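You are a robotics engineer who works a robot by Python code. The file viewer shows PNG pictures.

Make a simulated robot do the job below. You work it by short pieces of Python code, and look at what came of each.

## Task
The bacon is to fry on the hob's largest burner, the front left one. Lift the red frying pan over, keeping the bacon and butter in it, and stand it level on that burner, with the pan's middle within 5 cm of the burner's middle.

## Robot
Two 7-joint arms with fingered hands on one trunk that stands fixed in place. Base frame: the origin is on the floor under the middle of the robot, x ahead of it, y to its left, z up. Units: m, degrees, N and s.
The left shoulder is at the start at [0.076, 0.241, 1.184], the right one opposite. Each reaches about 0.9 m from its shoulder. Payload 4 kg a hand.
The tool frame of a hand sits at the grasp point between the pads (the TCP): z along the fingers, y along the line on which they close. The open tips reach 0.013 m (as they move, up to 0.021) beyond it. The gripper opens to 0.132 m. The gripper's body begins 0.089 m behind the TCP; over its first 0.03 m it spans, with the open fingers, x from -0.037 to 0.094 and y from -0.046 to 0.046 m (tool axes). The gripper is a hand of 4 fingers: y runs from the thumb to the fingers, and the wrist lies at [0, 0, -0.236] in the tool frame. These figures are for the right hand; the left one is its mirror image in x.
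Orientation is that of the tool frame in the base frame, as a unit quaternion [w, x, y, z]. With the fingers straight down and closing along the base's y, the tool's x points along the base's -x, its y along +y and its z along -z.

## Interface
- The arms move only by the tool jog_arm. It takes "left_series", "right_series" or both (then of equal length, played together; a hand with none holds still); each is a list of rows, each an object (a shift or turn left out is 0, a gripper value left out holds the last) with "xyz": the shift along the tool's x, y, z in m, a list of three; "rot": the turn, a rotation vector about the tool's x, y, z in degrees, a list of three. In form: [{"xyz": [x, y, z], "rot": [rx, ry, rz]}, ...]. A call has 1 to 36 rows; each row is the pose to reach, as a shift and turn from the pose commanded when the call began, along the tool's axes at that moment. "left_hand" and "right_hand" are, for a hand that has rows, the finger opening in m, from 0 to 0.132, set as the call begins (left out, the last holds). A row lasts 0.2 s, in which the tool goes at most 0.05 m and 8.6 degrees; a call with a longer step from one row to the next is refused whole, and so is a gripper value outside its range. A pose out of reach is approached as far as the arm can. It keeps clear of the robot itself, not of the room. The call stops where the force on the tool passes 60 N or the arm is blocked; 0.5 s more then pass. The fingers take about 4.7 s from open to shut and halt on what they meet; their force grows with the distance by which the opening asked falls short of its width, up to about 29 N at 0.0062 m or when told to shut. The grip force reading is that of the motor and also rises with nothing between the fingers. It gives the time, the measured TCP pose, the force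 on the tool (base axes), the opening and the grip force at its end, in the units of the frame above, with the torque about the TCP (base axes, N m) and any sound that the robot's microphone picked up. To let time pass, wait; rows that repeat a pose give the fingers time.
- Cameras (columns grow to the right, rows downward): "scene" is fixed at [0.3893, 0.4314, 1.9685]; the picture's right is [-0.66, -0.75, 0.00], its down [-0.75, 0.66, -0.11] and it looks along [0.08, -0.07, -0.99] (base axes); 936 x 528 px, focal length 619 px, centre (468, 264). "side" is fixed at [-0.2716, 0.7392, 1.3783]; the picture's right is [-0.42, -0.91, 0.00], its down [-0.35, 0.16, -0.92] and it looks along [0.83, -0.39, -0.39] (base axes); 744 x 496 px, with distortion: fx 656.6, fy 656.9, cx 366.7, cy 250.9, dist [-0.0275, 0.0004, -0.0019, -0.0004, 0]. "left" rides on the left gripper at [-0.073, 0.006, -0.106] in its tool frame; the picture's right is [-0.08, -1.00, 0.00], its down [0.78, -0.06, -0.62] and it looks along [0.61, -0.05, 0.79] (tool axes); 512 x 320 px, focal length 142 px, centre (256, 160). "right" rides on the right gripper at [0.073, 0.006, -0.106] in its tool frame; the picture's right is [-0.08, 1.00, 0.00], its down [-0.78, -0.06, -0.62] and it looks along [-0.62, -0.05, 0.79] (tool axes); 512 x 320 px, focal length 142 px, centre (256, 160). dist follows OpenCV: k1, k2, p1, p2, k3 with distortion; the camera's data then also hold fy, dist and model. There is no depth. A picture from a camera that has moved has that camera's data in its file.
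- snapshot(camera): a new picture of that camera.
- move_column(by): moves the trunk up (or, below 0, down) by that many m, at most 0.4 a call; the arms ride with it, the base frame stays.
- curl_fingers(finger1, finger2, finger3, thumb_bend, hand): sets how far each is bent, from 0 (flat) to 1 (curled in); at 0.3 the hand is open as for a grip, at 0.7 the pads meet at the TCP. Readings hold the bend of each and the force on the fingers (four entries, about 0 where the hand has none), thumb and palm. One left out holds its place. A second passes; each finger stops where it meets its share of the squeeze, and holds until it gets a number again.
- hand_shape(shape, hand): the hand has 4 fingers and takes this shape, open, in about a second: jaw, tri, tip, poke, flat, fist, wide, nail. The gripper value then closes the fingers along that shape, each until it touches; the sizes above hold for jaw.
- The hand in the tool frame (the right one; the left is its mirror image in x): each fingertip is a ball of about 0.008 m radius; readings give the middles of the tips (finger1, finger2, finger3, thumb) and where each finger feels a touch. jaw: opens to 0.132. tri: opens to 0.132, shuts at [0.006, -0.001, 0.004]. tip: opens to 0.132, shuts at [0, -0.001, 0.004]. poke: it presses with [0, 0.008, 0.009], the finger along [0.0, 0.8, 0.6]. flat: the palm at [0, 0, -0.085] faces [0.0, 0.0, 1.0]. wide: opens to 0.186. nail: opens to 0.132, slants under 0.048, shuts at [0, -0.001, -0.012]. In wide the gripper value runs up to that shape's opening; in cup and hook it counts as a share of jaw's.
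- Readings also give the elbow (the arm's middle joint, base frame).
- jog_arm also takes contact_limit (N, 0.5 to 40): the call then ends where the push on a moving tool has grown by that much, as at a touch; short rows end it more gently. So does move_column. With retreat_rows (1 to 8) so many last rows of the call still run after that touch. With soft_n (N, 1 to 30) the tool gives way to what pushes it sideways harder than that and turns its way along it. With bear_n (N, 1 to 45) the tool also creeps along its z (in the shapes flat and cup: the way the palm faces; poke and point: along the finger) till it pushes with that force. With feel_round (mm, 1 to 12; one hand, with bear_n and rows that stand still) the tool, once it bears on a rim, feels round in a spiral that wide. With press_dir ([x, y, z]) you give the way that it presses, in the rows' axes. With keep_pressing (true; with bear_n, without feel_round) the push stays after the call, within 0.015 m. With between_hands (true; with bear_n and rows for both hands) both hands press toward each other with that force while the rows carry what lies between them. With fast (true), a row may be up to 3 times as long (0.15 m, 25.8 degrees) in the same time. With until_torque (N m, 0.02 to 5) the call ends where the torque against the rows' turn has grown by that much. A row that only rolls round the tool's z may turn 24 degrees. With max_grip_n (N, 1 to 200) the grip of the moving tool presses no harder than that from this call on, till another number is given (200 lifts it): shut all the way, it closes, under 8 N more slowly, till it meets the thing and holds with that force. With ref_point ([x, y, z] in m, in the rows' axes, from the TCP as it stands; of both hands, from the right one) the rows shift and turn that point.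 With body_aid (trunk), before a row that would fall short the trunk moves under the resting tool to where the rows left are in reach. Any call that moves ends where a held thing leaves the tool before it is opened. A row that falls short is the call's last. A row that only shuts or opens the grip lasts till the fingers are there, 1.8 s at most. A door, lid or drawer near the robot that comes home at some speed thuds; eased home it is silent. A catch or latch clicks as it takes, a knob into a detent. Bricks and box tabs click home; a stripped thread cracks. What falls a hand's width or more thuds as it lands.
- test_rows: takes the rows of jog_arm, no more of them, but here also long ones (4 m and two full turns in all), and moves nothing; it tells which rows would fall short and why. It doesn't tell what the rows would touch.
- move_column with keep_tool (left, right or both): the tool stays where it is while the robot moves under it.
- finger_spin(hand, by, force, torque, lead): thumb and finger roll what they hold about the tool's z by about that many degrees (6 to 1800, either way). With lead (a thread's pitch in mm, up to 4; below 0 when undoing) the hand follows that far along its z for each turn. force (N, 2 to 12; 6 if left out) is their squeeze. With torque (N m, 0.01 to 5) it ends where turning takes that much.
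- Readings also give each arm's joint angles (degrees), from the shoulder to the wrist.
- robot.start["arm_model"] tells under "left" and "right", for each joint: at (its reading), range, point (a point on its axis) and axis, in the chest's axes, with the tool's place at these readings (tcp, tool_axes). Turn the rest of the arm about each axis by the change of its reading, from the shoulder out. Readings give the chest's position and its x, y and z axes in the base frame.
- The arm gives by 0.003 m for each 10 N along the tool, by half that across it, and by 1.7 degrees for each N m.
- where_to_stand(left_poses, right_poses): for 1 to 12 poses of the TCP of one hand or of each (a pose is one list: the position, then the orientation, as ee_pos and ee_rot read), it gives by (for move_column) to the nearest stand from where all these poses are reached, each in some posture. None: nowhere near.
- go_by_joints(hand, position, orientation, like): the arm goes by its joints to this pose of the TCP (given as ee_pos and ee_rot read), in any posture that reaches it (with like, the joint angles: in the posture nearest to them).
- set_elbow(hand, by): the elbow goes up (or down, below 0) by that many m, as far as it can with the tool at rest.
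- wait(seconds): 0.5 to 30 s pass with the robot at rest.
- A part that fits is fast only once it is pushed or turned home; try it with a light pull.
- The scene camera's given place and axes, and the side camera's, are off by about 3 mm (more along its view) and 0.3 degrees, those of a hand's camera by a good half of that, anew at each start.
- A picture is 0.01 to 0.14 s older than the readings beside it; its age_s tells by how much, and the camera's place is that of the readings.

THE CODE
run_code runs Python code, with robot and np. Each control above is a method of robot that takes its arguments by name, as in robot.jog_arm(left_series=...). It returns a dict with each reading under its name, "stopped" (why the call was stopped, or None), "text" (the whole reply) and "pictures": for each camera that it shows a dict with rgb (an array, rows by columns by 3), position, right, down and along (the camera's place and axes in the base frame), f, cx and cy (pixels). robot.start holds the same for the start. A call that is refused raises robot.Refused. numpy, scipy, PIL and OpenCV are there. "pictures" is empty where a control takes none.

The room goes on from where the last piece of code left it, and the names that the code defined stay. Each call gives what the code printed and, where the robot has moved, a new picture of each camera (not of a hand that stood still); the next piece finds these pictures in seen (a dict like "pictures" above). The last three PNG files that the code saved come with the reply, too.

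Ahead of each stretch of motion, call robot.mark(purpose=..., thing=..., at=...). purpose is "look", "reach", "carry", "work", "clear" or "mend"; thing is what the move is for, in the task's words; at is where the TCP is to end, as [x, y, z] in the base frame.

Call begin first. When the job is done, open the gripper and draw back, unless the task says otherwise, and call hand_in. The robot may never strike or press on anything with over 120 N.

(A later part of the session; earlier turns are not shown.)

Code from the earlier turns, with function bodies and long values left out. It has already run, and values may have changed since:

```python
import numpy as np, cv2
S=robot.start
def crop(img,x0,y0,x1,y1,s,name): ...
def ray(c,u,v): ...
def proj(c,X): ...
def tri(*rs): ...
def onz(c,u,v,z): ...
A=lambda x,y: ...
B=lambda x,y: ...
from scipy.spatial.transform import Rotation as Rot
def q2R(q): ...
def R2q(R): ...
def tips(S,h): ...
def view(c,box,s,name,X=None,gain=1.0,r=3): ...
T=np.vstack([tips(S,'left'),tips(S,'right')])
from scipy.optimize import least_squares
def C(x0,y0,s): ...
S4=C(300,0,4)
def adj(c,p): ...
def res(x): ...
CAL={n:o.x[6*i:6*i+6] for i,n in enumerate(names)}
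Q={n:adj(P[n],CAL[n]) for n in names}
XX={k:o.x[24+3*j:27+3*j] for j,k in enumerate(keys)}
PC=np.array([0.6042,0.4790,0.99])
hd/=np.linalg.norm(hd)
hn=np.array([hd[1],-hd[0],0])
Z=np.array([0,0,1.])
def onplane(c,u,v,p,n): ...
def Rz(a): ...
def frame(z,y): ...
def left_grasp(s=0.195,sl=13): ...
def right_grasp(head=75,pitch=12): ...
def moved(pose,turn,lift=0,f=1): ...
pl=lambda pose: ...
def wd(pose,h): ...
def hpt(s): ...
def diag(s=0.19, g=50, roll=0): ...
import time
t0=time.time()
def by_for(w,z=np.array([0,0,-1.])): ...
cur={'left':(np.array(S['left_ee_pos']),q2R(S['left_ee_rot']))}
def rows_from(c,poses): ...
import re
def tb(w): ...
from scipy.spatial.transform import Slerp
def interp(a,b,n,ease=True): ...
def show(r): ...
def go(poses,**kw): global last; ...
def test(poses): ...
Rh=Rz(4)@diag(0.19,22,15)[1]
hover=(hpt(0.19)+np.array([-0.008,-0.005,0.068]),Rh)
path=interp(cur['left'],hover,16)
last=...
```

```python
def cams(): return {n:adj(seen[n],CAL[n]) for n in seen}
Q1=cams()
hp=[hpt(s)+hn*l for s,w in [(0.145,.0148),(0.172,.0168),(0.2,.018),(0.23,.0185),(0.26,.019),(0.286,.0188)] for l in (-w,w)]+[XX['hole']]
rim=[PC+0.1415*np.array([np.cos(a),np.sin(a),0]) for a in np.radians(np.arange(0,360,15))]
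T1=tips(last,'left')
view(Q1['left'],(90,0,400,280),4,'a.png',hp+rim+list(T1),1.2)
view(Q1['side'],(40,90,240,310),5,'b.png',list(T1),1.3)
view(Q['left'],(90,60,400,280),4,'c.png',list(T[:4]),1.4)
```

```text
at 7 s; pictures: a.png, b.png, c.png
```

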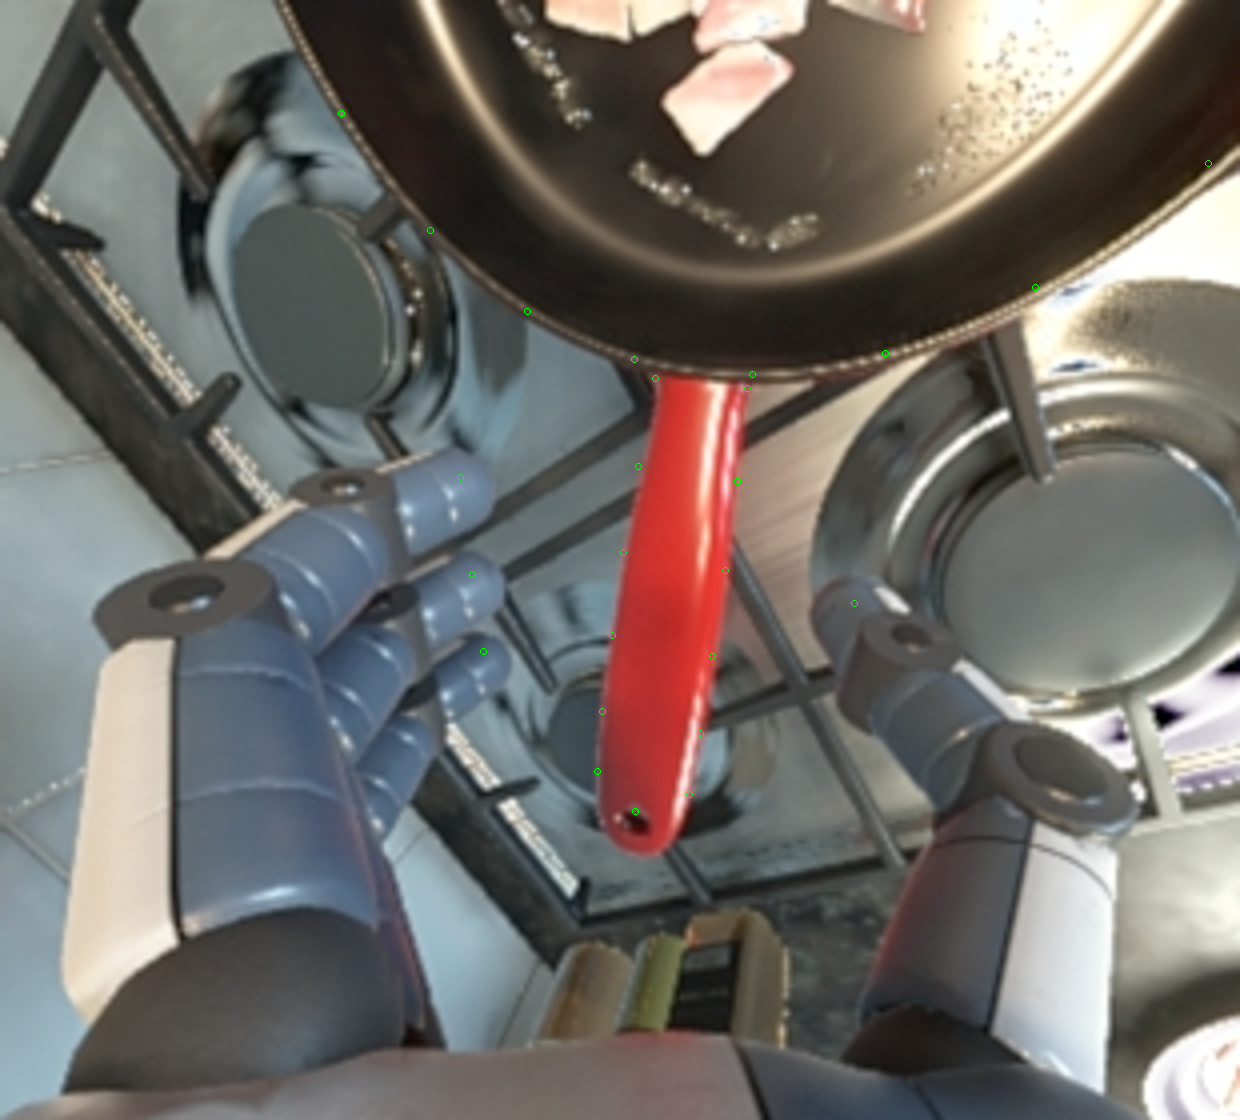

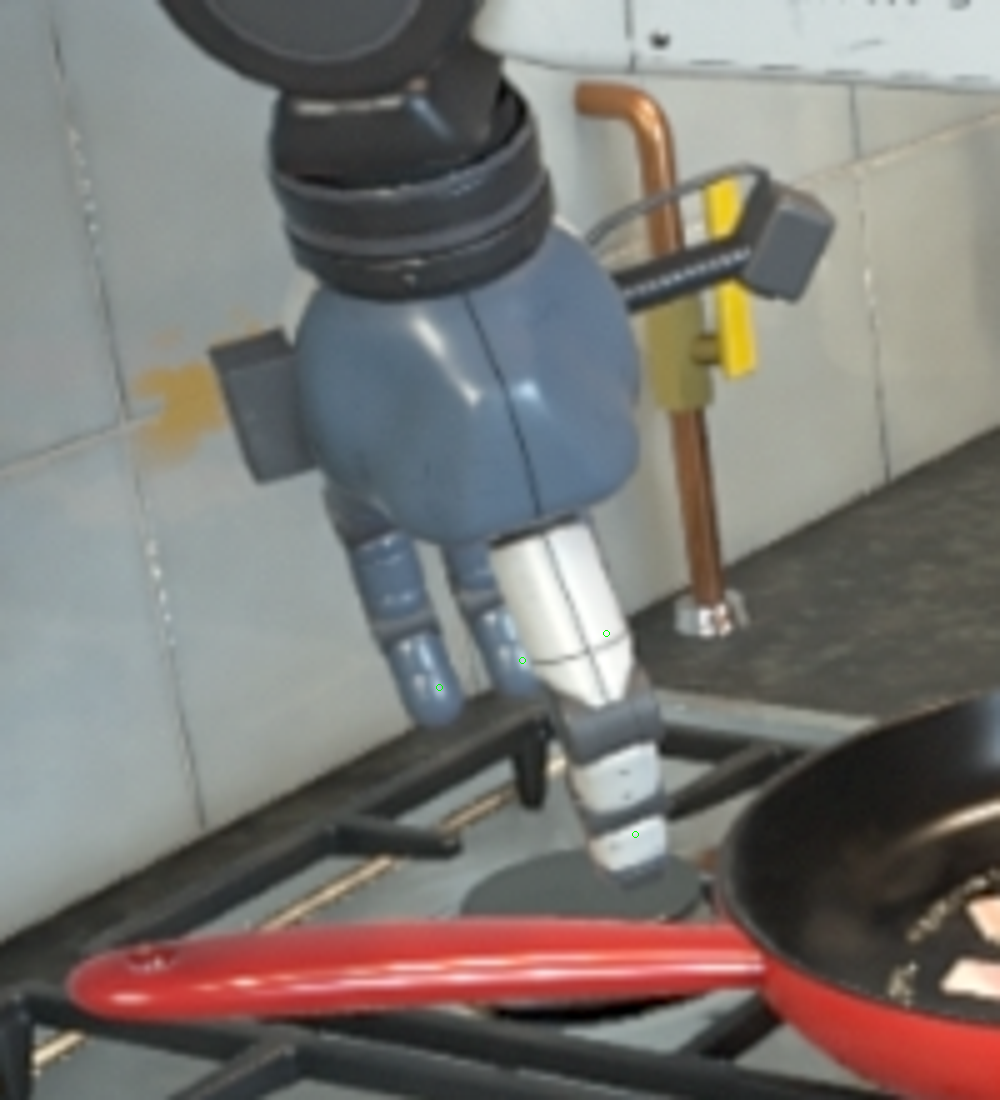

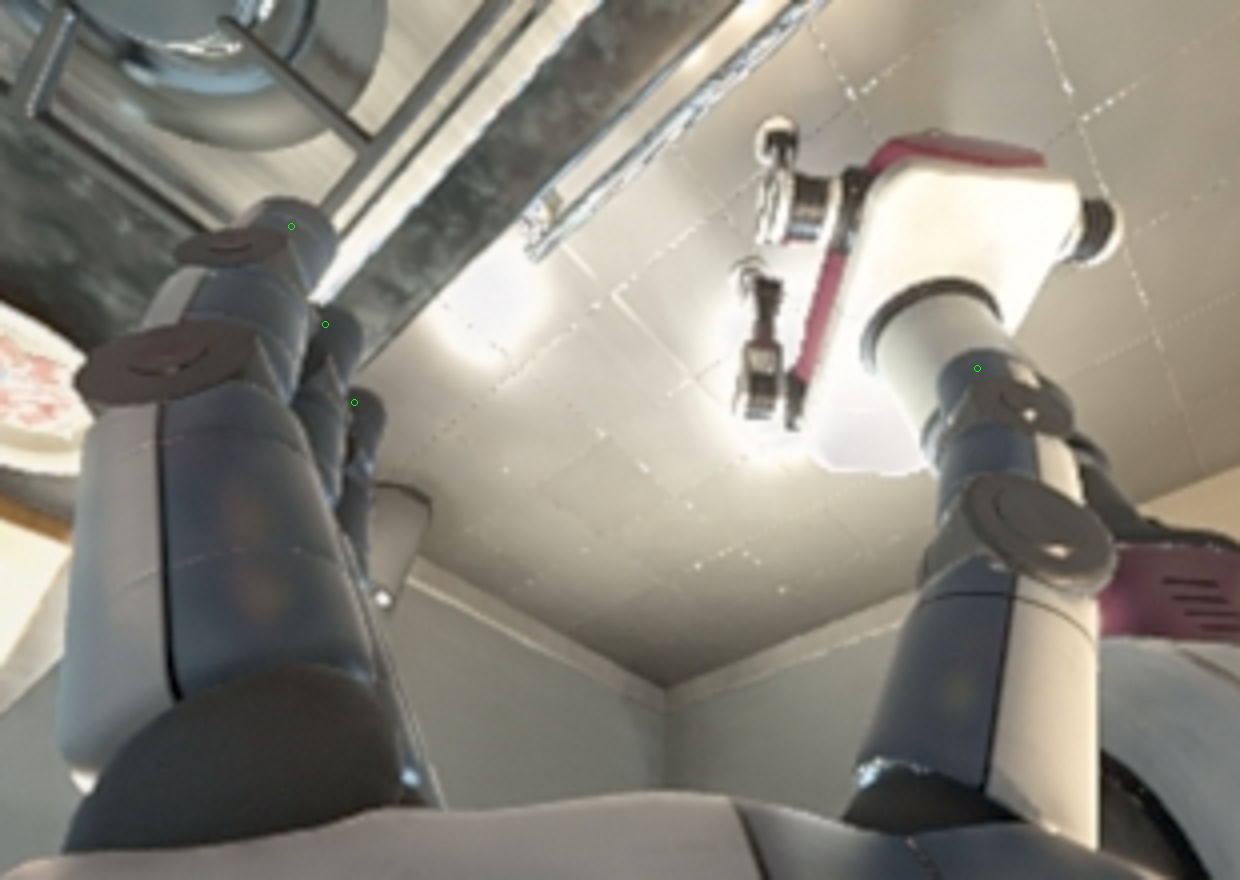

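```python
def intool(c,r,u,axis,val):
    R=q2R(r['left_ee_rot']);p=np.array(r['left_ee_pos'])
    return R.T@(onplane(c,*u,p+R[:,axis]*val,R[:,axis])-p)
a4=C(90,0,4);c4=C(90,60,4);b5=C(40,90,5)
for nm,u,x in [('f j2',(168,356),-.033),('f j3',(232,243),-.032),('t j2',(1040,524),-.012),('t j3',(1022,398),-.010)]: print('open',nm,intool(Q['left'],S,c4(*u),0,x))
for nm,u,x in [('f j2',(186,595),-.033),('f j3',(343,485),-.032),('t j2',(1060,770),-.012),('t j3',(912,636),-.010)]: print('0.07',nm,intool(Q1['left'],last,a4(*u),0,x))
# side box: triangulate in tool frame from two side views
def tray(c,r,u):
    R=q2R(r['left_ee_rot']);p=np.array(r['left_ee_pos']);o,d=ray(c,*u);return R.T@(o-p),R.T@d
print('box low -y',tri(tray(Q['side'],S,S4(499,408)),tray(Q1['side'],last,b5(259,483))))
print('box top -y',tri(tray(Q['side'],S,S4(502,286)),tray(Q1['side'],last,b5(221,371))))
print('box top +y',tri(tray(Q['side'],S,S4(456,290)),tray(Q1['side'],last,b5(208,346))))
for u in [(430,542),(395,525),(370,495),(330,478)]: print([intool(Q1['side'],last,b5(*u),1,y) for y in (-.03,0,.02)])
SH=np.array(last['chest position'])+np.array(last['chest axes']).T@np.array([0.02,0.2412,0]);print(SH)
def wd(pose,h=None): return round(float(np.linalg.norm(pose[0]-0.236*pose[1][:,2]-SH)),3)
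def diag2(s,g,roll,yaw):
    p,R=diag(s,g,roll);c=hpt(s);return c+Rz(yaw)@(p-c),Rz(yaw)@R
for g in (45,50,55):
  for roll in (10,15,20,25):
    G=diag2(0.19,g,roll,4)
    print(g,roll,wd(G),robot.test_rows(left_series=rows_from(cur['left'],[G,moved(G,3,0.05,0)]))['text'].split('\n')[0])
```

```text
open f j2 [-0.033   0.0534 -0.055 ]
open f j3 [-0.032   0.0649 -0.0245]
open t j2 [-0.012  -0.0539 -0.0536]
open t j3 [-0.01   -0.0692 -0.0207]
0.07 f j2 [-0.033   0.0536 -0.0549]
0.07 f j3 [-0.032   0.0514 -0.0225]
0.07 t j2 [-0.012  -0.0552 -0.0552]
0.07 t j3 [-0.01   -0.0461 -0.0229]
box low -y (array([ 0.0552, -0.0049, -0.1038]), [np.float64(0.0009314330041701116), np.float64(0.0009314330041700946)])
box top -y (array([ 0.0556, -0.0041, -0.1339]), [np.float64(0.000538811902022694), np.float64(0.0005388119020226304)])
box top +y (array([ 0.0553,  0.0086, -0.1336]), [np.float64(0.0005232261894379611), np.float64(0.0005232261894379636)])
[array([ 0.0261, -0.03  , -0.0896]), array([ 0.0216, -0.    , -0.0694]), array([ 0.0186,  0.02  , -0.056 ])]
[array([ 0.0326, -0.03  , -0.097 ]), array([ 0.0283, -0.    , -0.0772]), array([ 0.0255,  0.02  , -0.0639])]
[array([ 0.0359, -0.03  , -0.1068]), array([ 0.0319, -0.    , -0.0874]), array([ 0.0292,  0.02  , -0.0744])]
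[array([ 0.0432, -0.03  , -0.1143]), array([ 0.0395,  0.    , -0.0952]), array([ 0.037 ,  0.02  , -0.0825])]
[0.1901 0.2412 1.0098]
45 10 0.645 every row is in reach
45 15 0.637 every row is in reach
45 20 0.628 every row is in reach
45 25 0.62 every row is in reach
50 10 0.658 every row is in reach
50 15 0.651 every row is in reach
50 20 0.643 every row is in reach
50 25 0.636 every row is in reach
55 10 0.673 left hand would fall short: row 1, 2 (row 1: joint 6 at its end (1 is at the shoulder); short by 0.013 m and 5.0 degrees; no clear posture reaches the last pose from here; it does with the tool turned by [29.0, 7.0, 5.0] degrees about the base axes; with body_aid the robot looks for a place from which the rows are in reach)
55 15 0.666 left hand would fall short: row 1, 2 (row 1: joint 6 at its end (1 is at the shoulder); short by 0.004 m and 2.0 degrees; no clear posture reaches the last pose from here; it does with the tool turned by [10.0, -6.0, 10.0] degrees about the base axes; with body_aid the robot looks for a place from which the rows are in reach)
55 20 0.659 left hand would fall short: row 2 (row 2: joint 1, 6 at its end (1 is at the shoulder); short by 0.009 m and 0.0 degrees; another posture of the arm reaches the last pose; with body_aid the robot looks for a place from which the rows are in reach)
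55 25 0.653 every row is in reach
at 7 s; pictures: scene, side
```

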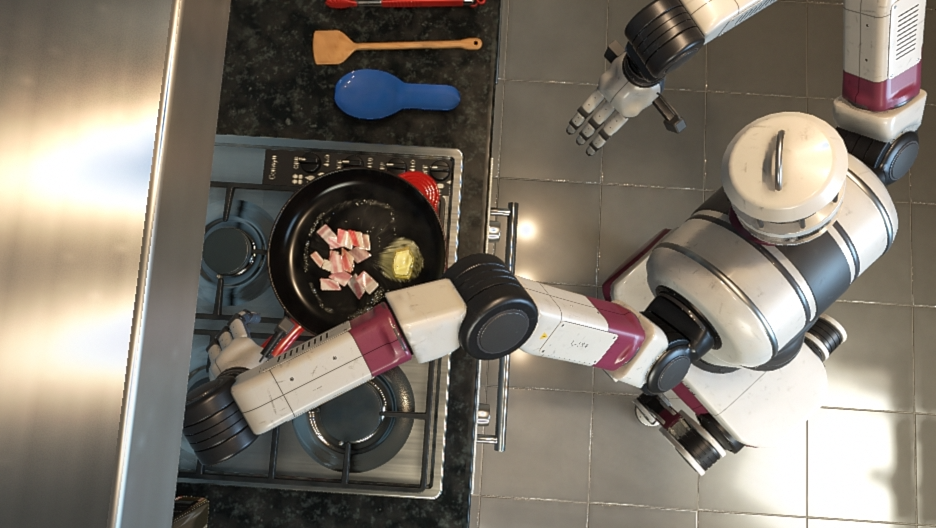

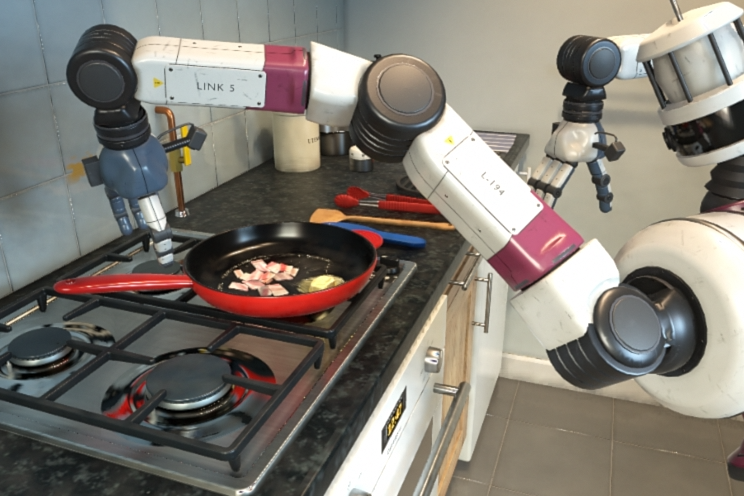

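```python
def tipsat(pose,w):
    y=w/2+0.008
    return pose[0]+np.array([[-.023,y,.005],[0,y,.005],[.023,y,.005],[0,-y-.002,.004]])@pose[1].T
def slz(X): X=np.atleast_2d(X);return np.c_[(X-PC)@hd,(X-PC)@hn,X[:,2],np.linalg.norm((X-PC)[:,:2],axis=1)]
def about(pose,c,R): return c+R@(pose[0]-c),R@pose[1]
def tilt(pose,a,s=0.196): return about(pose,hpt(s),Rot.from_rotvec(-hn*np.radians(a)).as_matrix())
for g,roll,yaw in [(50,10,4),(50,12,5),(49,11,5),(48,10,5),(50,14,5)]:
    G=diag2(0.196,g,roll,yaw)
    L1=about(tilt(G,5),PC-0.1*hd,Rz(5));L1=(L1[0]+0.03*Z,L1[1])
    Gt=tilt(G,8)
    ps=interp(cur['left'],G,4,False)+interp(G,L1,3,False)+[moved(Gt,45*f,0.04,f) for f in (.25,.5,.75,1)]+[moved(Gt,45)]
    print(g,roll,yaw,[wd(p) for p in ps],robot.test_rows(left_series=rows_from(cur['left'],ps))['text'].split('\n')[0])
G=diag2(0.196,50,12,5)
print(tilt((PC,np.eye(3)),5)[0])
for p in interp(cur['left'],G,5,False): print(slz(tipsat(p,0.07)))
print('shut',slz(tipsat(G,0.025)))
print('palm edge',slz(G[0]+np.array([[.037,y,-.085] for y in (-.046,0,.046)])@G[1].T))
```

```text
50 10 4 [0.627, 0.638, 0.65, 0.663, 0.66, 0.656, 0.652, 0.659, 0.64, 0.629, 0.622, 0.612] left hand would fall short: row 8, 9, 10, 11, 12 (row 8: joint 1, 6 at its end (1 is at the shoulder); short by 0.067 m and 8.0 degrees; another posture of the arm reaches the last pose; with body_aid the robot looks for a place from which the rows are in reach)
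50 12 5 [0.625, 0.636, 0.647, 0.658, 0.655, 0.651, 0.647, 0.653, 0.635, 0.623, 0.616, 0.606] left hand would fall short: row 8, 9, 10, 11, 12 (row 8: joint 1, 6 at its end (1 is at the shoulder); short by 0.057 m and 6.0 degrees; another posture of the arm reaches the last pose; with body_aid the robot looks for a place from which the rows are in reach)
49 11 5 [0.625, 0.635, 0.646, 0.657, 0.653, 0.65, 0.646, 0.653, 0.635, 0.623, 0.616, 0.606] left hand would fall short: row 8, 9, 10, 11, 12 (row 8: joint 1, 6 at its end (1 is at the shoulder); short by 0.055 m and 5.0 degrees; another posture of the arm reaches the last pose; with body_aid the robot looks for a place from which the rows are in reach)
48 10 5 [0.625, 0.634, 0.645, 0.656, 0.652, 0.649, 0.645, 0.652, 0.634, 0.622, 0.616, 0.606] left hand would fall short: row 8, 9, 10, 11, 12 (row 8: joint 1, 6 at its end (1 is at the shoulder); short by 0.046 m and 5.0 degrees; another posture of the arm reaches the last pose; with body_aid the robot looks for a place from which the rows are in reach)
50 14 5 [0.624, 0.634, 0.644, 0.655, 0.651, 0.647, 0.644, 0.65, 0.632, 0.62, 0.612, 0.603] left hand would fall short: row 8, 9, 10, 11, 12 (row 8: joint 1, 6 at its end (1 is at the shoulder); short by 0.055 m and 6.0 degrees; another posture of the arm reaches the last pose; with body_aid the robot looks for a place from which the rows are in reach)
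[0.6042 0.4791 1.0071]
[[ 0.1622  0.036   1.0576  0.1662]
 [ 0.1844  0.037   1.0517  0.1881]
 [ 0.2066  0.038   1.0459  0.2101]
 [ 0.1828 -0.0485  1.0312  0.1891]]
[[ 0.1613  0.0385  1.0418  0.1658]
 [ 0.1828  0.0398  1.0338  0.1871]
 [ 0.2044  0.0411  1.0259  0.2085]
 [ 0.1807 -0.0459  1.0141  0.1865]]
[[ 0.1606  0.041   1.026   0.1657]
 [ 0.1812  0.0426  1.016   0.1862]
 [ 0.2019  0.0442  1.0059  0.2067]
 [ 0.1787 -0.0433  0.997   0.1838]]
[[ 0.16    0.0436  1.01    0.1658]
 [ 0.1796  0.0454  0.9981  0.1852]
 [ 0.1991  0.0473  0.9861  0.2047]
 [ 0.1767 -0.0407  0.9801  0.1813]]
[[ 0.1596  0.0461  0.994   0.1662]
 [ 0.1779  0.0482  0.9803  0.1843]
 [ 0.1962  0.0503  0.9665  0.2026]
 [ 0.1748 -0.0381  0.9631  0.1789]]
shut [[ 0.1587  0.0241  0.9895  0.1605]
 [ 0.177   0.0262  0.9757  0.1789]
 [ 0.1953  0.0283  0.9619  0.1973]
 [ 0.1758 -0.016   0.9677  0.1765]]
palm edge [[ 0.258  -0.0523  1.0097  0.2633]
 [ 0.26   -0.0073  1.019   0.2601]
 [ 0.2619  0.0377  1.0284  0.2646]]
at 7 s; pictures: scene, side
```

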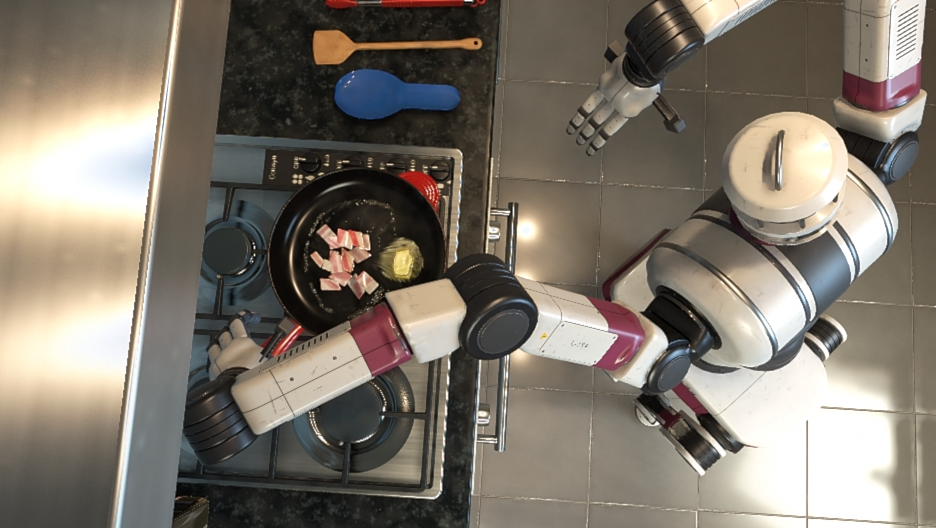

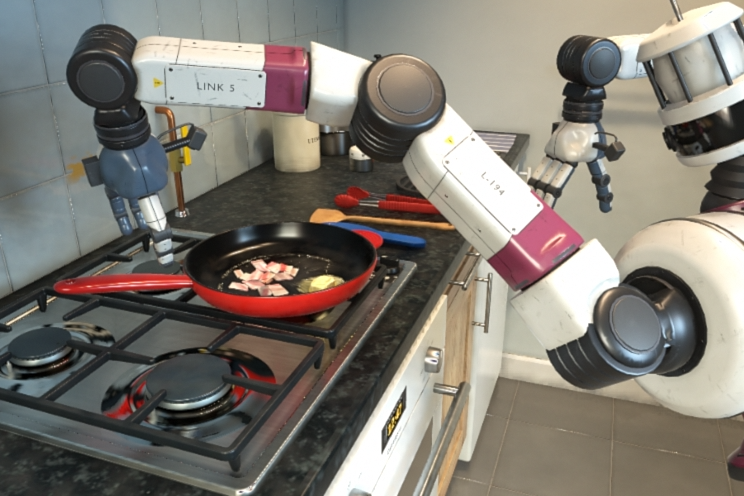

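```python
AM=S['arm_model']['left'];q0=np.array(AM['at']);AP=np.array(AM['point']);AX=np.array(AM['axis']);AX/=np.linalg.norm(AX,axis=1)[:,None];RG=np.array(AM['range'])
def rod(a,t):
    K=np.array([[0,-a[2],a[1]],[a[2],0,-a[0]],[-a[1],a[0],0]]);return np.eye(3)+np.sin(t)*K+(1-np.cos(t))*K@K
def chest(by):
    b=[-.198,-.165,-.1,-.05,0,.05,.1,.15];x=np.interp(by,b,[.188,.1734,.136,.098,.0557,.02,0,0]);a=np.interp(by,b,[37.5,33.24,24,15.5,5.8,0,0,0])
    return np.array([x,0,1.1858+by]),Rot.from_euler('y',a,degrees=True).as_matrix()
def fk(q,ch):
    R=np.eye(3);t=np.zeros(3)
    for i in range(7):
        Ri=rod(AX[i],np.radians(q[i]-q0[i]));t=t+R@(AP[i]-Ri@AP[i]);R=R@Ri
    return ch[0]+ch[1]@(R@np.array(AM['tcp'])+t),ch[1]@R@np.array(AM['tool_axes']).T
qn=np.array(last['left_joint angles']);print(fk(qn,chest(-.165))[0],last['left_ee_pos'])
def quick(pose,by):
    c,Rc=chest(by);sh=c+Rc@np.array([.02,.2412,0]);w=pose[0]-.236*pose[1][:,2];d=np.linalg.norm(w-sh)
    if d>.6625: return d,999
    dev=np.degrees(np.arccos((d*d+.3184**2-.3446**2)/(2*d*.3184)))+5.4
    return d,np.degrees(np.arccos((w-sh)@pose[1][:,2]/d))-dev
print(quick(hover,-.165))
for g,roll in [(55,10),(55,0)]:
  Gf=diag2(0.19,g,roll,4)
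  for by in (-.165,-.1,-.03):
    print('g',g,'roll',roll,'by',by)
    for f in (0,.25,.5,.75,1):
        print('  f',f,' '.join('%d:%.3f/%3d'%(t,*quick(moved(Gf,t,0.03,f),by)) for t in (0,10,20,30,40,50,60,70,80)))
```

```text
[0.5673 0.6608 1.0641] [0.5665, 0.6593, 1.0638]
(np.float64(0.61579200112155), np.float64(84.50705967068096))
g 55 roll 10 by -0.165
  f 0 0:0.680/999 10:0.638/101 20:0.593/ 86 30:0.544/ 74 40:0.492/ 63 50:0.439/ 52 60:0.386/ 42 70:0.334/ 33 80:0.287/ 24
  f 0.25 0:0.698/999 10:0.660/115 20:0.617/ 95 30:0.571/ 82 40:0.522/ 71 50:0.470/ 60 60:0.417/ 50 70:0.365/ 40 80:0.314/ 31
  f 0.5 0:0.721/999 10:0.687/999 20:0.647/107 30:0.604/ 92 40:0.557/ 79 50:0.508/ 68 60:0.456/ 57 70:0.403/ 48 80:0.351/ 38
  f 0.75 0:0.749/999 10:0.718/999 20:0.682/999 30:0.642/104 40:0.597/ 89 50:0.550/ 77 60:0.499/ 66 70:0.447/ 55 80:0.394/ 45
  f 1 0:0.780/999 10:0.753/999 20:0.720/999 30:0.683/999 40:0.641/102 50:0.595/ 87 60:0.546/ 75 70:0.495/ 63 80:0.442/ 52
g 55 roll 10 by -0.1
  f 0 0:0.685/999 10:0.640/ 96 20:0.591/ 79 30:0.539/ 66 40:0.484/ 53 50:0.428/ 41 60:0.371/ 29 70:0.315/ 18 80:0.265/  7
  f 0.25 0:0.700/999 10:0.659/108 20:0.614/ 88 30:0.564/ 74 40:0.511/ 61 50:0.456/ 49 60:0.400/ 37 70:0.343/ 26 80:0.289/ 15
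  f 0.5 0:0.721/999 10:0.684/999 20:0.641/ 99 30:0.595/ 83 40:0.545/ 70 50:0.491/ 57 60:0.436/ 46 70:0.379/ 34 80:0.323/ 23
  f 0.75 0:0.746/999 10:0.713/999 20:0.674/999 30:0.630/ 94 40:0.583/ 79 50:0.532/ 66 60:0.478/ 54 70:0.422/ 43 80:0.365/ 31
  f 1 0:0.776/999 10:0.746/999 20:0.710/999 30:0.670/999 40:0.625/ 91 50:0.576/ 76 60:0.524/ 63 70:0.469/ 51 80:0.412/ 40
g 55 roll 10 by -0.03
  f 0 0:0.708/999 10:0.660/ 98 20:0.609/ 74 30:0.554/ 59 40:0.496/ 44 50:0.437/ 30 60:0.379/ 16 70:0.323/  2 80:0.273/-11
  f 0.25 0:0.720/999 10:0.675/999 20:0.626/ 83 30:0.574/ 66 40:0.518/ 52 50:0.460/ 38 60:0.401/ 25 70:0.343/ 11 80:0.288/ -3
  f 0.5 0:0.737/999 10:0.696/999 20:0.650/ 94 30:0.600/ 75 40:0.547/ 60 50:0.490/ 47 60:0.432/ 33 70:0.373/ 20 80:0.315/  6
  f 0.75 0:0.758/999 10:0.721/999 20:0.678/999 30:0.631/ 86 40:0.580/ 70 50:0.526/ 56 60:0.469/ 42 70:0.410/ 29 80:0.352/ 15
  f 1 0:0.785/999 10:0.751/999 20:0.711/999 30:0.667/999 40:0.619/ 81 50:0.567/ 66 60:0.511/ 52 70:0.453/ 38 80:0.395/ 25
g 55 roll 0 by -0.165
  f 0 0:0.695/999 10:0.655/113 20:0.610/ 95 30:0.562/ 82 40:0.512/ 70 50:0.459/ 59 60:0.406/ 49 70:0.354/ 39 80:0.305/ 30
  f 0.25 0:0.712/999 10:0.675/999 20:0.634/104 30:0.589/ 90 40:0.541/ 78 50:0.490/ 67 60:0.438/ 57 70:0.385/ 47 80:0.333/ 38
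  f 0.5 0:0.733/999 10:0.700/999 20:0.663/999 30:0.621/100 40:0.575/ 87 50:0.527/ 75 60:0.476/ 65 70:0.423/ 55 80:0.371/ 45
  f 0.75 0:0.759/999 10:0.730/999 20:0.696/999 30:0.657/116 40:0.614/ 97 50:0.568/ 84 60:0.518/ 73 70:0.467/ 62 80:0.414/ 52
  f 1 0:0.789/999 10:0.764/999 20:0.733/999 30:0.697/999 40:0.657/114 50:0.613/ 95 60:0.565/ 82 70:0.515/ 71 80:0.462/ 60
g 55 roll 0 by -0.1
  f 0 0:0.701/999 10:0.657/108 20:0.610/ 88 30:0.559/ 74 40:0.505/ 61 50:0.449/ 49 60:0.392/ 37 70:0.336/ 25 80:0.283/ 14
  f 0.25 0:0.715/999 10:0.675/999 20:0.631/ 96 30:0.583/ 82 40:0.531/ 69 50:0.477/ 57 60:0.421/ 45 70:0.364/ 34 80:0.309/ 22
  f 0.5 0:0.734/999 10:0.698/999 20:0.657/110 30:0.613/ 91 40:0.564/ 77 50:0.512/ 65 60:0.457/ 53 70:0.401/ 42 80:0.344/ 31
  f 0.75 0:0.758/999 10:0.726/999 20:0.689/999 30:0.647/104 40:0.601/ 87 50:0.551/ 74 60:0.498/ 62 70:0.443/ 50 80:0.386/ 39
  f 1 0:0.786/999 10:0.758/999 20:0.724/999 30:0.685/999 40:0.642/101 50:0.595/ 84 60:0.544/ 71 70:0.490/ 59 80:0.434/ 47
g 55 roll 0 by -0.03
  f 0 0:0.725/999 10:0.678/999 20:0.628/ 84 30:0.574/ 67 40:0.517/ 53 50:0.459/ 39 60:0.400/ 25 70:0.343/ 11 80:0.291/ -3
  f 0.25 0:0.735/999 10:0.692/999 20:0.645/ 93 30:0.594/ 75 40:0.539/ 60 50:0.482/ 47 60:0.423/ 33 70:0.364/ 19 80:0.308/  5
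  f 0.5 0:0.750/999 10:0.711/999 20:0.667/999 30:0.619/ 84 40:0.567/ 69 50:0.511/ 55 60:0.454/ 42 70:0.395/ 28 80:0.336/ 15
  f 0.75 0:0.771/999 10:0.735/999 20:0.695/999 30:0.649/ 97 40:0.600/ 78 50:0.546/ 64 60:0.490/ 50 70:0.432/ 37 80:0.373/ 24
  f 1 0:0.796/999 10:0.764/999 20:0.726/999 30:0.684/999 40:0.637/ 91 50:0.586/ 74 60:0.532/ 60 70:0.475/ 46 80:0.416/ 33
at 7 s; pictures: none, as the robot has not moved
```

```python
SG=0.187
def diag3(s,g,roll,yaw,zh):
    R=Rz(yaw)@diag(s,g,roll)[1];return hpt(s)-R[:,2]*zh,R
G=diag3(SG,45,7,4,-0.027)
print(quick(G,-.165),slz(tipsat(G,0.06)),slz(tipsat(G,0.03)),slz(tipsat(G,0.0)),sep='\n')
def liftpose(a,sw,h):
    p=about(tilt(G,a,SG),PC-0.08*hd,Rz(sw));return p[0]+h*Z,p[1]
lp=[liftpose(*v) for v in [(2,1,.008),(5,3.5,.016),(8,7,.024),(12,13,.035)]]
Gt=tilt(G,13,SG)
cp=[moved(Gt,t,0.035,f) for f,t in [(.25,30),(.5,42),(.75,51),(1,58)]]+[moved(Gt,58)]
print([('%.3f/%d'%quick(p,-.165)) for p in lp+cp])
ok=test(interp(cur['left'],G,4,False)+lp+cp)
if ok:
    robot.mark(purpose='reach',thing='handle of the red frying pan',at=[float(v) for v in G[0]])
    go(interp(cur['left'],G,10),left_hand=0.06);print(G[0],R2q(G[1]))
```

```text
(np.float64(0.6525036137334996), np.float64(105.01547633375372))
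[[ 0.1521  0.041   0.985   0.1575]
 [ 0.1714  0.0417  0.9726  0.1764]
 [ 0.1908  0.0423  0.9602  0.1954]
 [ 0.1686 -0.0358  0.9641  0.1723]]
[[ 0.1514  0.0261  0.9832  0.1537]
 [ 0.1708  0.0268  0.9708  0.1729]
 [ 0.1901  0.0274  0.9584  0.1921]
 [ 0.1692 -0.021   0.9659  0.1705]]
[[ 0.1508  0.0113  0.9814  0.1512]
 [ 0.1701  0.0119  0.969   0.1705]
 [ 0.1895  0.0125  0.9566  0.1899]
 [ 0.1699 -0.0061  0.9677  0.17  ]]
['0.653/106', '0.648/105', '0.637/102', '0.614/96', '0.572/83', '0.549/78', '0.546/77', '0.558/78', '0.548/74']
left hand would fall short: row 8, 9, 10, 11, 12, 13 (row 8: joint 1, 6 at its end (1 is at the shoulder); short by 0.009 m and 2.0 degrees; another posture of the arm reaches the last pose; with body_aid the robot looks for a place from which the rows are in reach)
left fingertips at the last pose, as now bent (base frame): [[0.304, 0.757, 0.993], [0.289, 0.764, 0.977], [0.275, 0.771, 0.96], [0.259, 0.682, 0.969]]
at 7 s; pictures: scene, side
```

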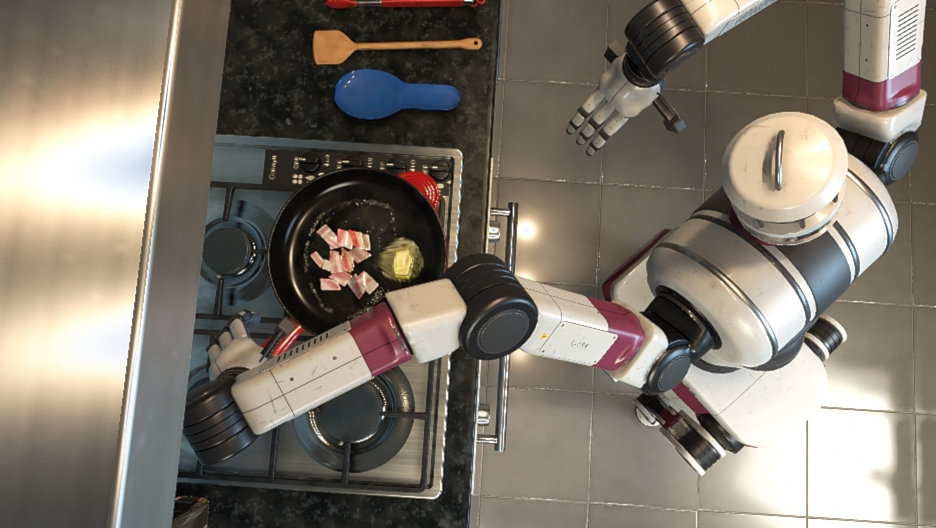

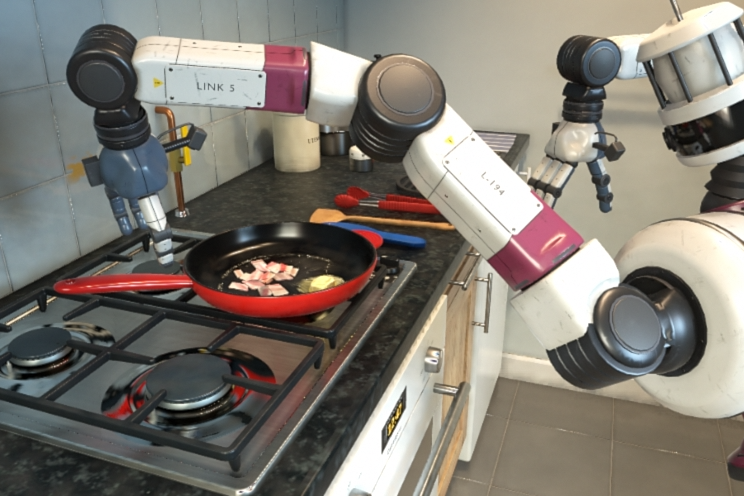

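```python
from scipy.optimize import minimize
def perr(q,pose,ch):
    p,R=fk(q,ch);return np.r_[(p-pose[0])*1000,np.degrees(Rot.from_matrix(R@pose[1].T).as_rotvec())*3]
def margin(pose,by,qs):
    ch=chest(by)
    if quick(pose,by)[0]>.6625: return -99,qs
    q=least_squares(lambda q:np.r_[perr(q,pose,ch),0.02*(q-qs)],qs).x
    idx=[0,1,2,4,5,6]
    o=minimize(lambda x:-x[7],np.r_[q,-10],method='SLSQP',bounds=[(None,None)]*3+[(10,144)]+[(None,None)]*3+[(None,25)],constraints=[{'type':'eq','fun':lambda x:perr(x[:7],pose,ch)},{'type':'ineq','fun':lambda x:np.r_[x[idx]-RG[idx,0]-x[7],RG[idx,1]-x[idx]-x[7]]}],options={'maxiter':60,'ftol':1e-2})
    return o.x[7],o.x[:7]
t0=time.time()
for by in (-.165,-.14,-.11,-.08,-.04,0):
    q=qn.copy();out=[]
    for p in [G]+lp+cp:
        m,q=margin(p,by,q);out.append('%.3f/%3d'%(quick(p,by)[0],m))
    print(by,' '.join(out),q.round())
q=np.array([-10,140,100,40,57,-100,-65.])
for p in [hover,G]+lp+cp:
    m,q=margin(p,-.165,q);print(round(m),q.round())
print(time.time()-t0)
```

```text
-0.165 0.653/  5 0.653/  3 0.648/  2 0.637/  1 0.614/  0 0.572/ -1 0.549/ -2 0.546/ -4 0.558/ -6 0.548/ -4 [ 174.   50. -116.   79.   83. -119.  -61.]
-0.14 0.654/  9 0.654/  8 0.649/  6 0.637/  5 0.613/  3 0.569/  3 0.543/  1 0.538/  0 0.549/ -2 0.541/  0 [ 170.   49. -111.   81.   82. -115.  -62.]
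-0.11 0.658/ 12 0.658/ 11 0.652/  9 0.639/ -2 0.614/  8 0.567/  8 0.538/  6 0.531/  5 0.540/  3 0.534/  5 [ 164.   49. -105.   83.   82. -109.  -63.]
-0.08 0.665/-99 0.665/-99 0.658/ 12 0.645/ 13 0.619/ 14 0.568/ 13 0.536/ 12 0.526/ 10 0.533/  8 0.529/ 11 [ 159.   49.  -98.   85.   82. -104.  -63.]
-0.04 0.681/-99 0.680/-99 0.673/-99 0.659/ 15 0.630/ 14 0.575/ 21 0.538/ 20 0.524/ 18 0.527/ 16 0.526/ 19 [151.  49. -90.  85.  82. -96. -63.]
0 0.702/-99 0.700/-99 0.692/-99 0.677/-99 0.647/ 24 0.588/ 24 0.547/ 25 0.528/ 24 0.528/ 24 0.529/ 24 [143.  51. -81.  85.  81. -87. -63.]
-11 [ -9. 158.  99.  54.  56. -98. -64.]
7 [ -12.  134.  140.   31.   32. -108.  -45.]
6 [ -11.  133.  141.   30.   31. -109.  -43.]
7 [  -6.  132.  140.   35.   30. -108.  -42.]
10 [   2.  133.  137.   43.   29. -105.  -40.]
13 [ 15. 134. 134.  55.  25. -99. -36.]
19 [ 58. 128. 128.  71.  -4. -84. -12.]
24 [109. 123. 121.  79. -43. -91.  19.]
20 [122. 127. 119.  80. -52. -95.  25.]
16 [125. 131. 120.  76. -56. -99.  26.]
16 [134. 131. 115.  79. -61. -99.  26.]
1.7403461933135986
at 7 s; pictures: none, as the robot has not moved
```

```python
lp=[liftpose(*v) for v in [(2,1,.006),(5,3.5,.012),(8,7,.017),(11,11,.02)]]
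ok=test(interp(cur['left'],G,4,False)+lp)
if test(interp(cur['left'],G,10)):
    robot.mark(purpose='reach',thing='handle of the red frying pan',at=[float(v) for v in G[0]])
    go(interp(cur['left'],G,10),left_hand=0.06);print(G[0],R2q(G[1]))
```

```text
every row is in reach
left fingertips at the last pose, as now bent (base frame): [[0.581, 0.632, 1.012], [0.576, 0.648, 0.996], [0.571, 0.664, 0.98], [0.495, 0.614, 0.988]]
every row is in reach
left fingertips at the last pose, as now bent (base frame): [[0.626, 0.635, 0.986], [0.623, 0.654, 0.973], [0.621, 0.673, 0.961], [0.537, 0.639, 0.964]]
stopped: None
time_s: 9.4
left_ee_pos: [0.5796, 0.649, 0.9717]
left_ee_rot: [0.253, 0.622, 0.729, -0.136]
left_force: [-0.5, 0.7, 0.4]
left_moment: [-0.05, -0.03, 0.02]
left_grip_width: 0.0599
left_finger_force: 0.0
left_shape: jaw
left_bend: [0.52, 0.52, 0.52, 0.52]
left_finger forces: [0.2, 0.1, 0.1, 0.0, 0.0, 0.0]
left_fingertips: [[-0.0228, 0.0383, 0.0055], [-0.0005, 0.0376, 0.0047], [0.0228, 0.038, 0.0058], [-0.0002, -0.0397, 0.0038]]
left_joint angles: [158.4, 40.2, -67.8, 32.7, 62.7, -114.3, -53.2]
left_elbow: [0.3957, 0.4846, 1.1381]
right_ee_pos: [0.5036, 0.0211, 1.0225]
left joints allow a turn about the tool's z of: [120.0, -220.0]
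trunk travel left (down, up): [-0.033, 0.318]
chest position: [0.1737, 0.0001, 1.0205]
chest axes: [[0.8358, -0.0001, -0.5491], [0.0, 1.0, -0.0001], [0.5491, 0.0001, 0.8358]]
[0.5826 0.6501 0.9722] [np.float64(0.2544502573168123), np.float64(0.6229083110187698), np.float64(0.7271470106058767), np.float64(-0.1360056159946661)]
at 9 s; pictures: scene, left, side
```

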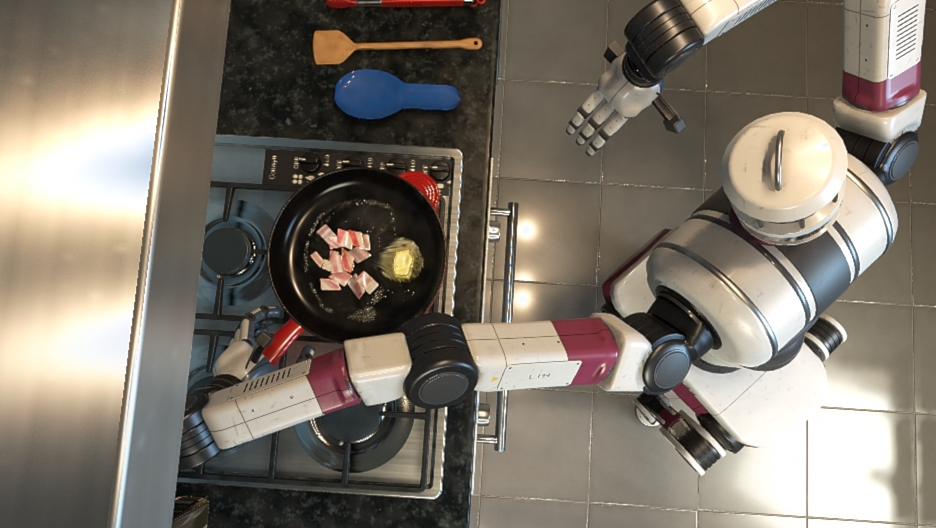

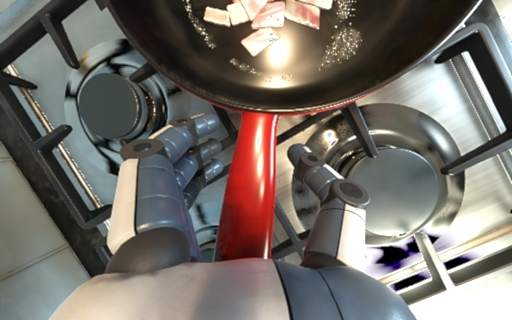

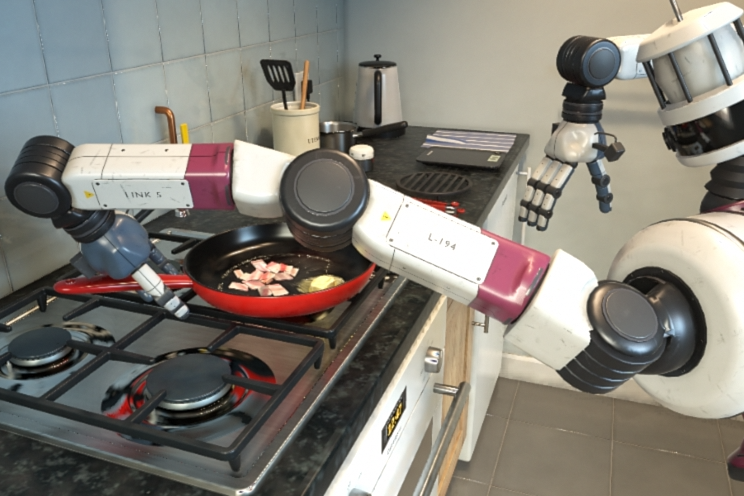

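```python
Q2=cams();r2=last
hp=[hpt(s)+hn*l for s,w in [(0.145,.0135),(0.172,.0155),(0.2,.0165),(0.23,.017)] for l in (-w,w)]
view(Q2['left'],(110,40,400,290),4,'a.png',hp+rim+list(tips(last,'left')),1.2)
view(Q2['side'],(30,190,240,340),6,'b.png',list(tips(last,'left')),1.3)
Rm=q2R(last['left_ee_rot']);pm=np.array(last['left_ee_pos'])
for s in (.15,.187,.22,.255): print(s,Rm.T@(hpt(s)-pm))
```

```text
0.15 [-0.0257  0.0003  0.0003]
0.187 [ 0.0004  0.0031 -0.0274]
0.22 [ 0.0242  0.0056 -0.0515]
0.255 [ 0.05    0.008  -0.0759]
at 9 s; pictures: a.png, b.png
```

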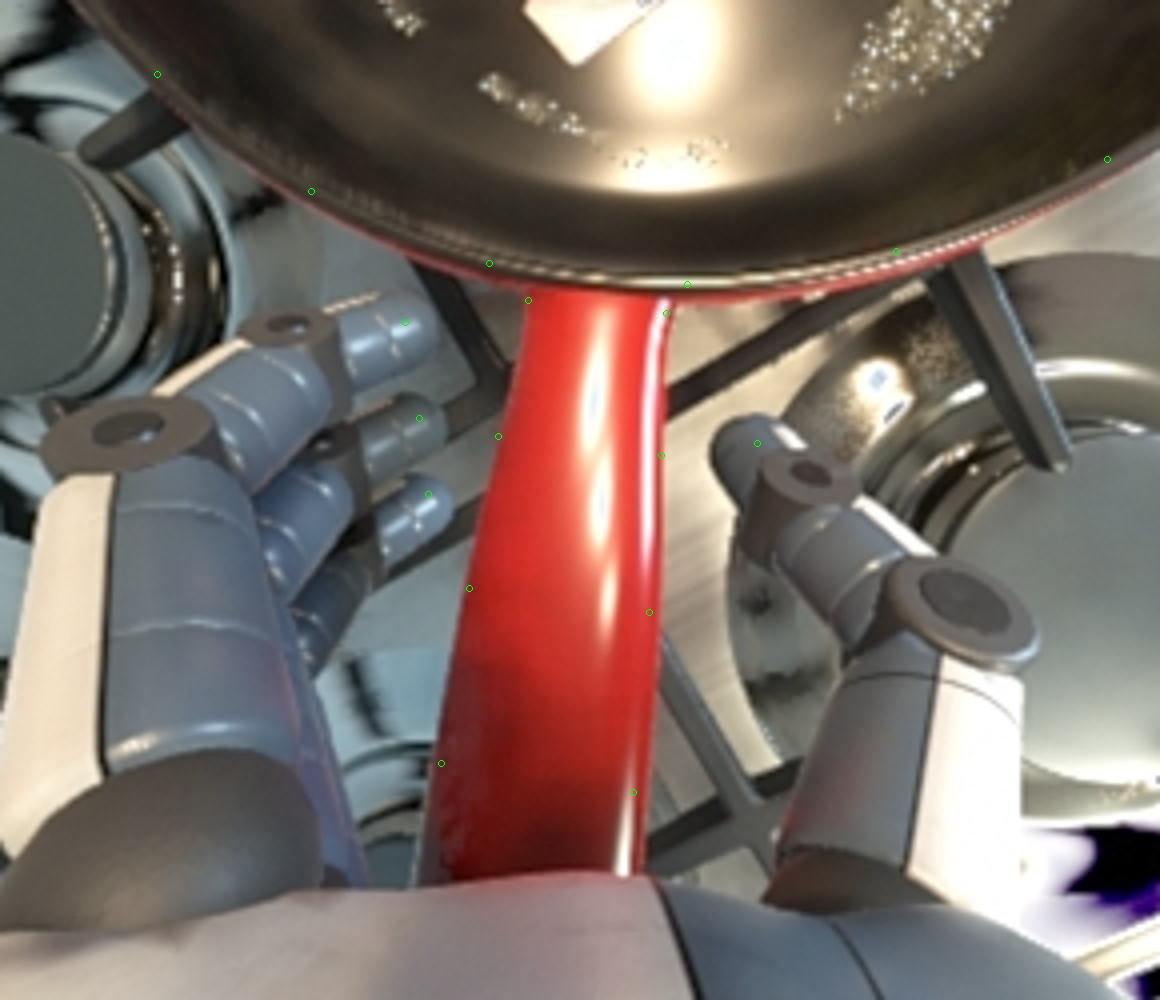

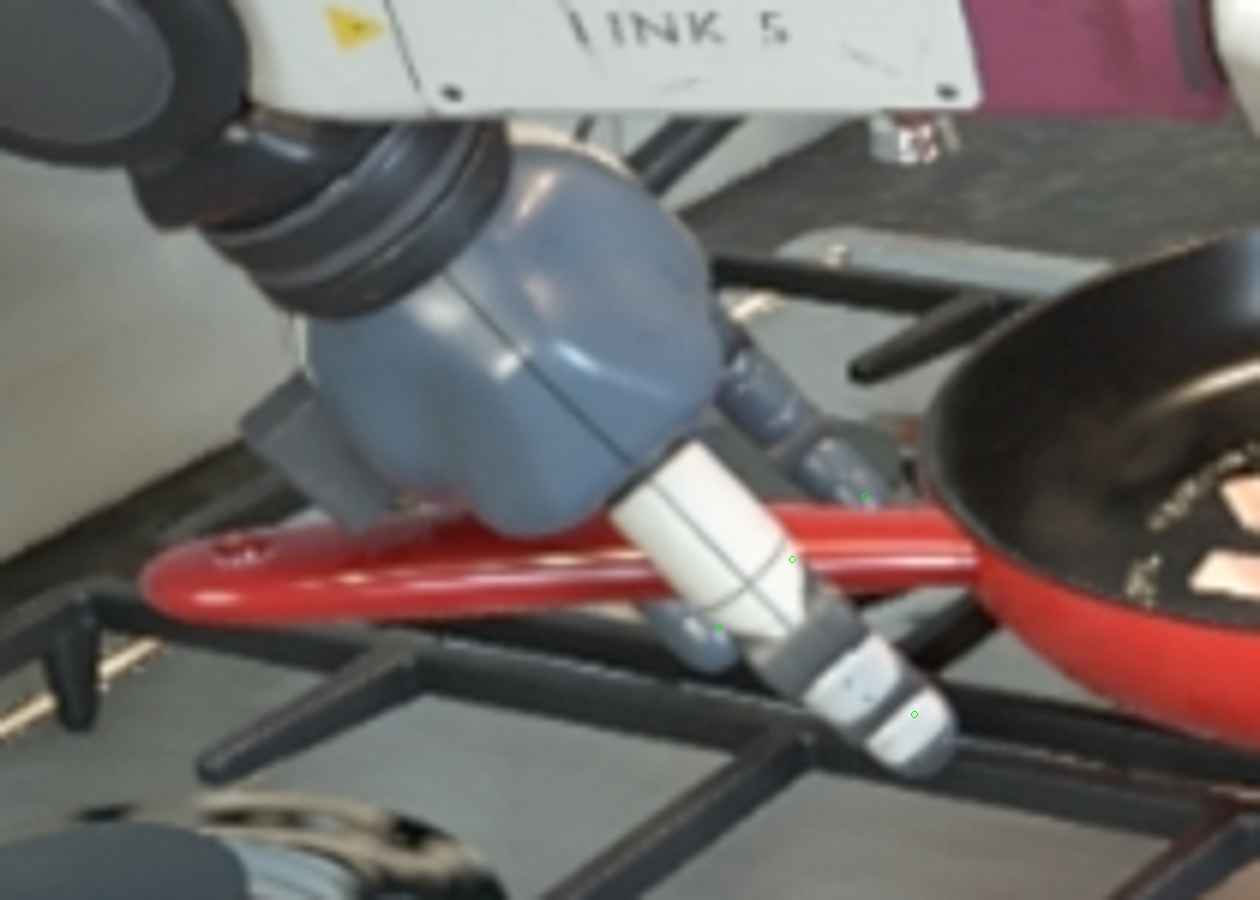

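```python
go([cur['left']]*5,left_hand=0.0)
```

```text
stopped: None
time_s: 13.2
left_ee_pos: [0.5831, 0.6497, 0.9694]
left_ee_rot: [0.258, 0.621, 0.728, -0.135]
left_force: [4.7, -1.9, 0.1]
left_mean force: [2.18, -1.32, 0.64]
left_moment: [0.08, -0.22, 0.07]
left_grip_width: 0.0042
left_finger_force: 29.1
left_shape: jaw
left_bend: [0.68, 0.7, 0.69, 0.74]
left_finger forces: [7.4, 0.0, 7.8, 0.0, 8.0, 0.1]
left_fingertips: [[-0.0234, 0.013, 0.0042], [-0.0004, 0.0082, 0.0058], [0.0232, 0.012, 0.0022], [0.0001, -0.0033, -0.0003]]
left_touch: [[-0.0249, 0.0107, 0.0002], -, [0.0283, 0.0099, 0.0101], [-0.0048, -0.0121, -0.0214]]
left_joint angles: [158.3, 40.3, -67.5, 33.0, 63.0, -114.0, -53.3]
left_elbow: [0.3945, 0.4848, 1.1364]
right_ee_pos: [0.5022, 0.0217, 1.0221]
left joints allow a turn about the tool's z of: [120.0, -220.0]
trunk travel left (down, up): [-0.033, 0.318]
chest position: [0.1729, 0.0008, 1.0212]
chest axes: [[0.8353, -0.0002, -0.5499], [0.0, 1.0, -0.0003], [0.5499, 0.0003, 0.8353]]
at 13 s; pictures: scene, left, side
```

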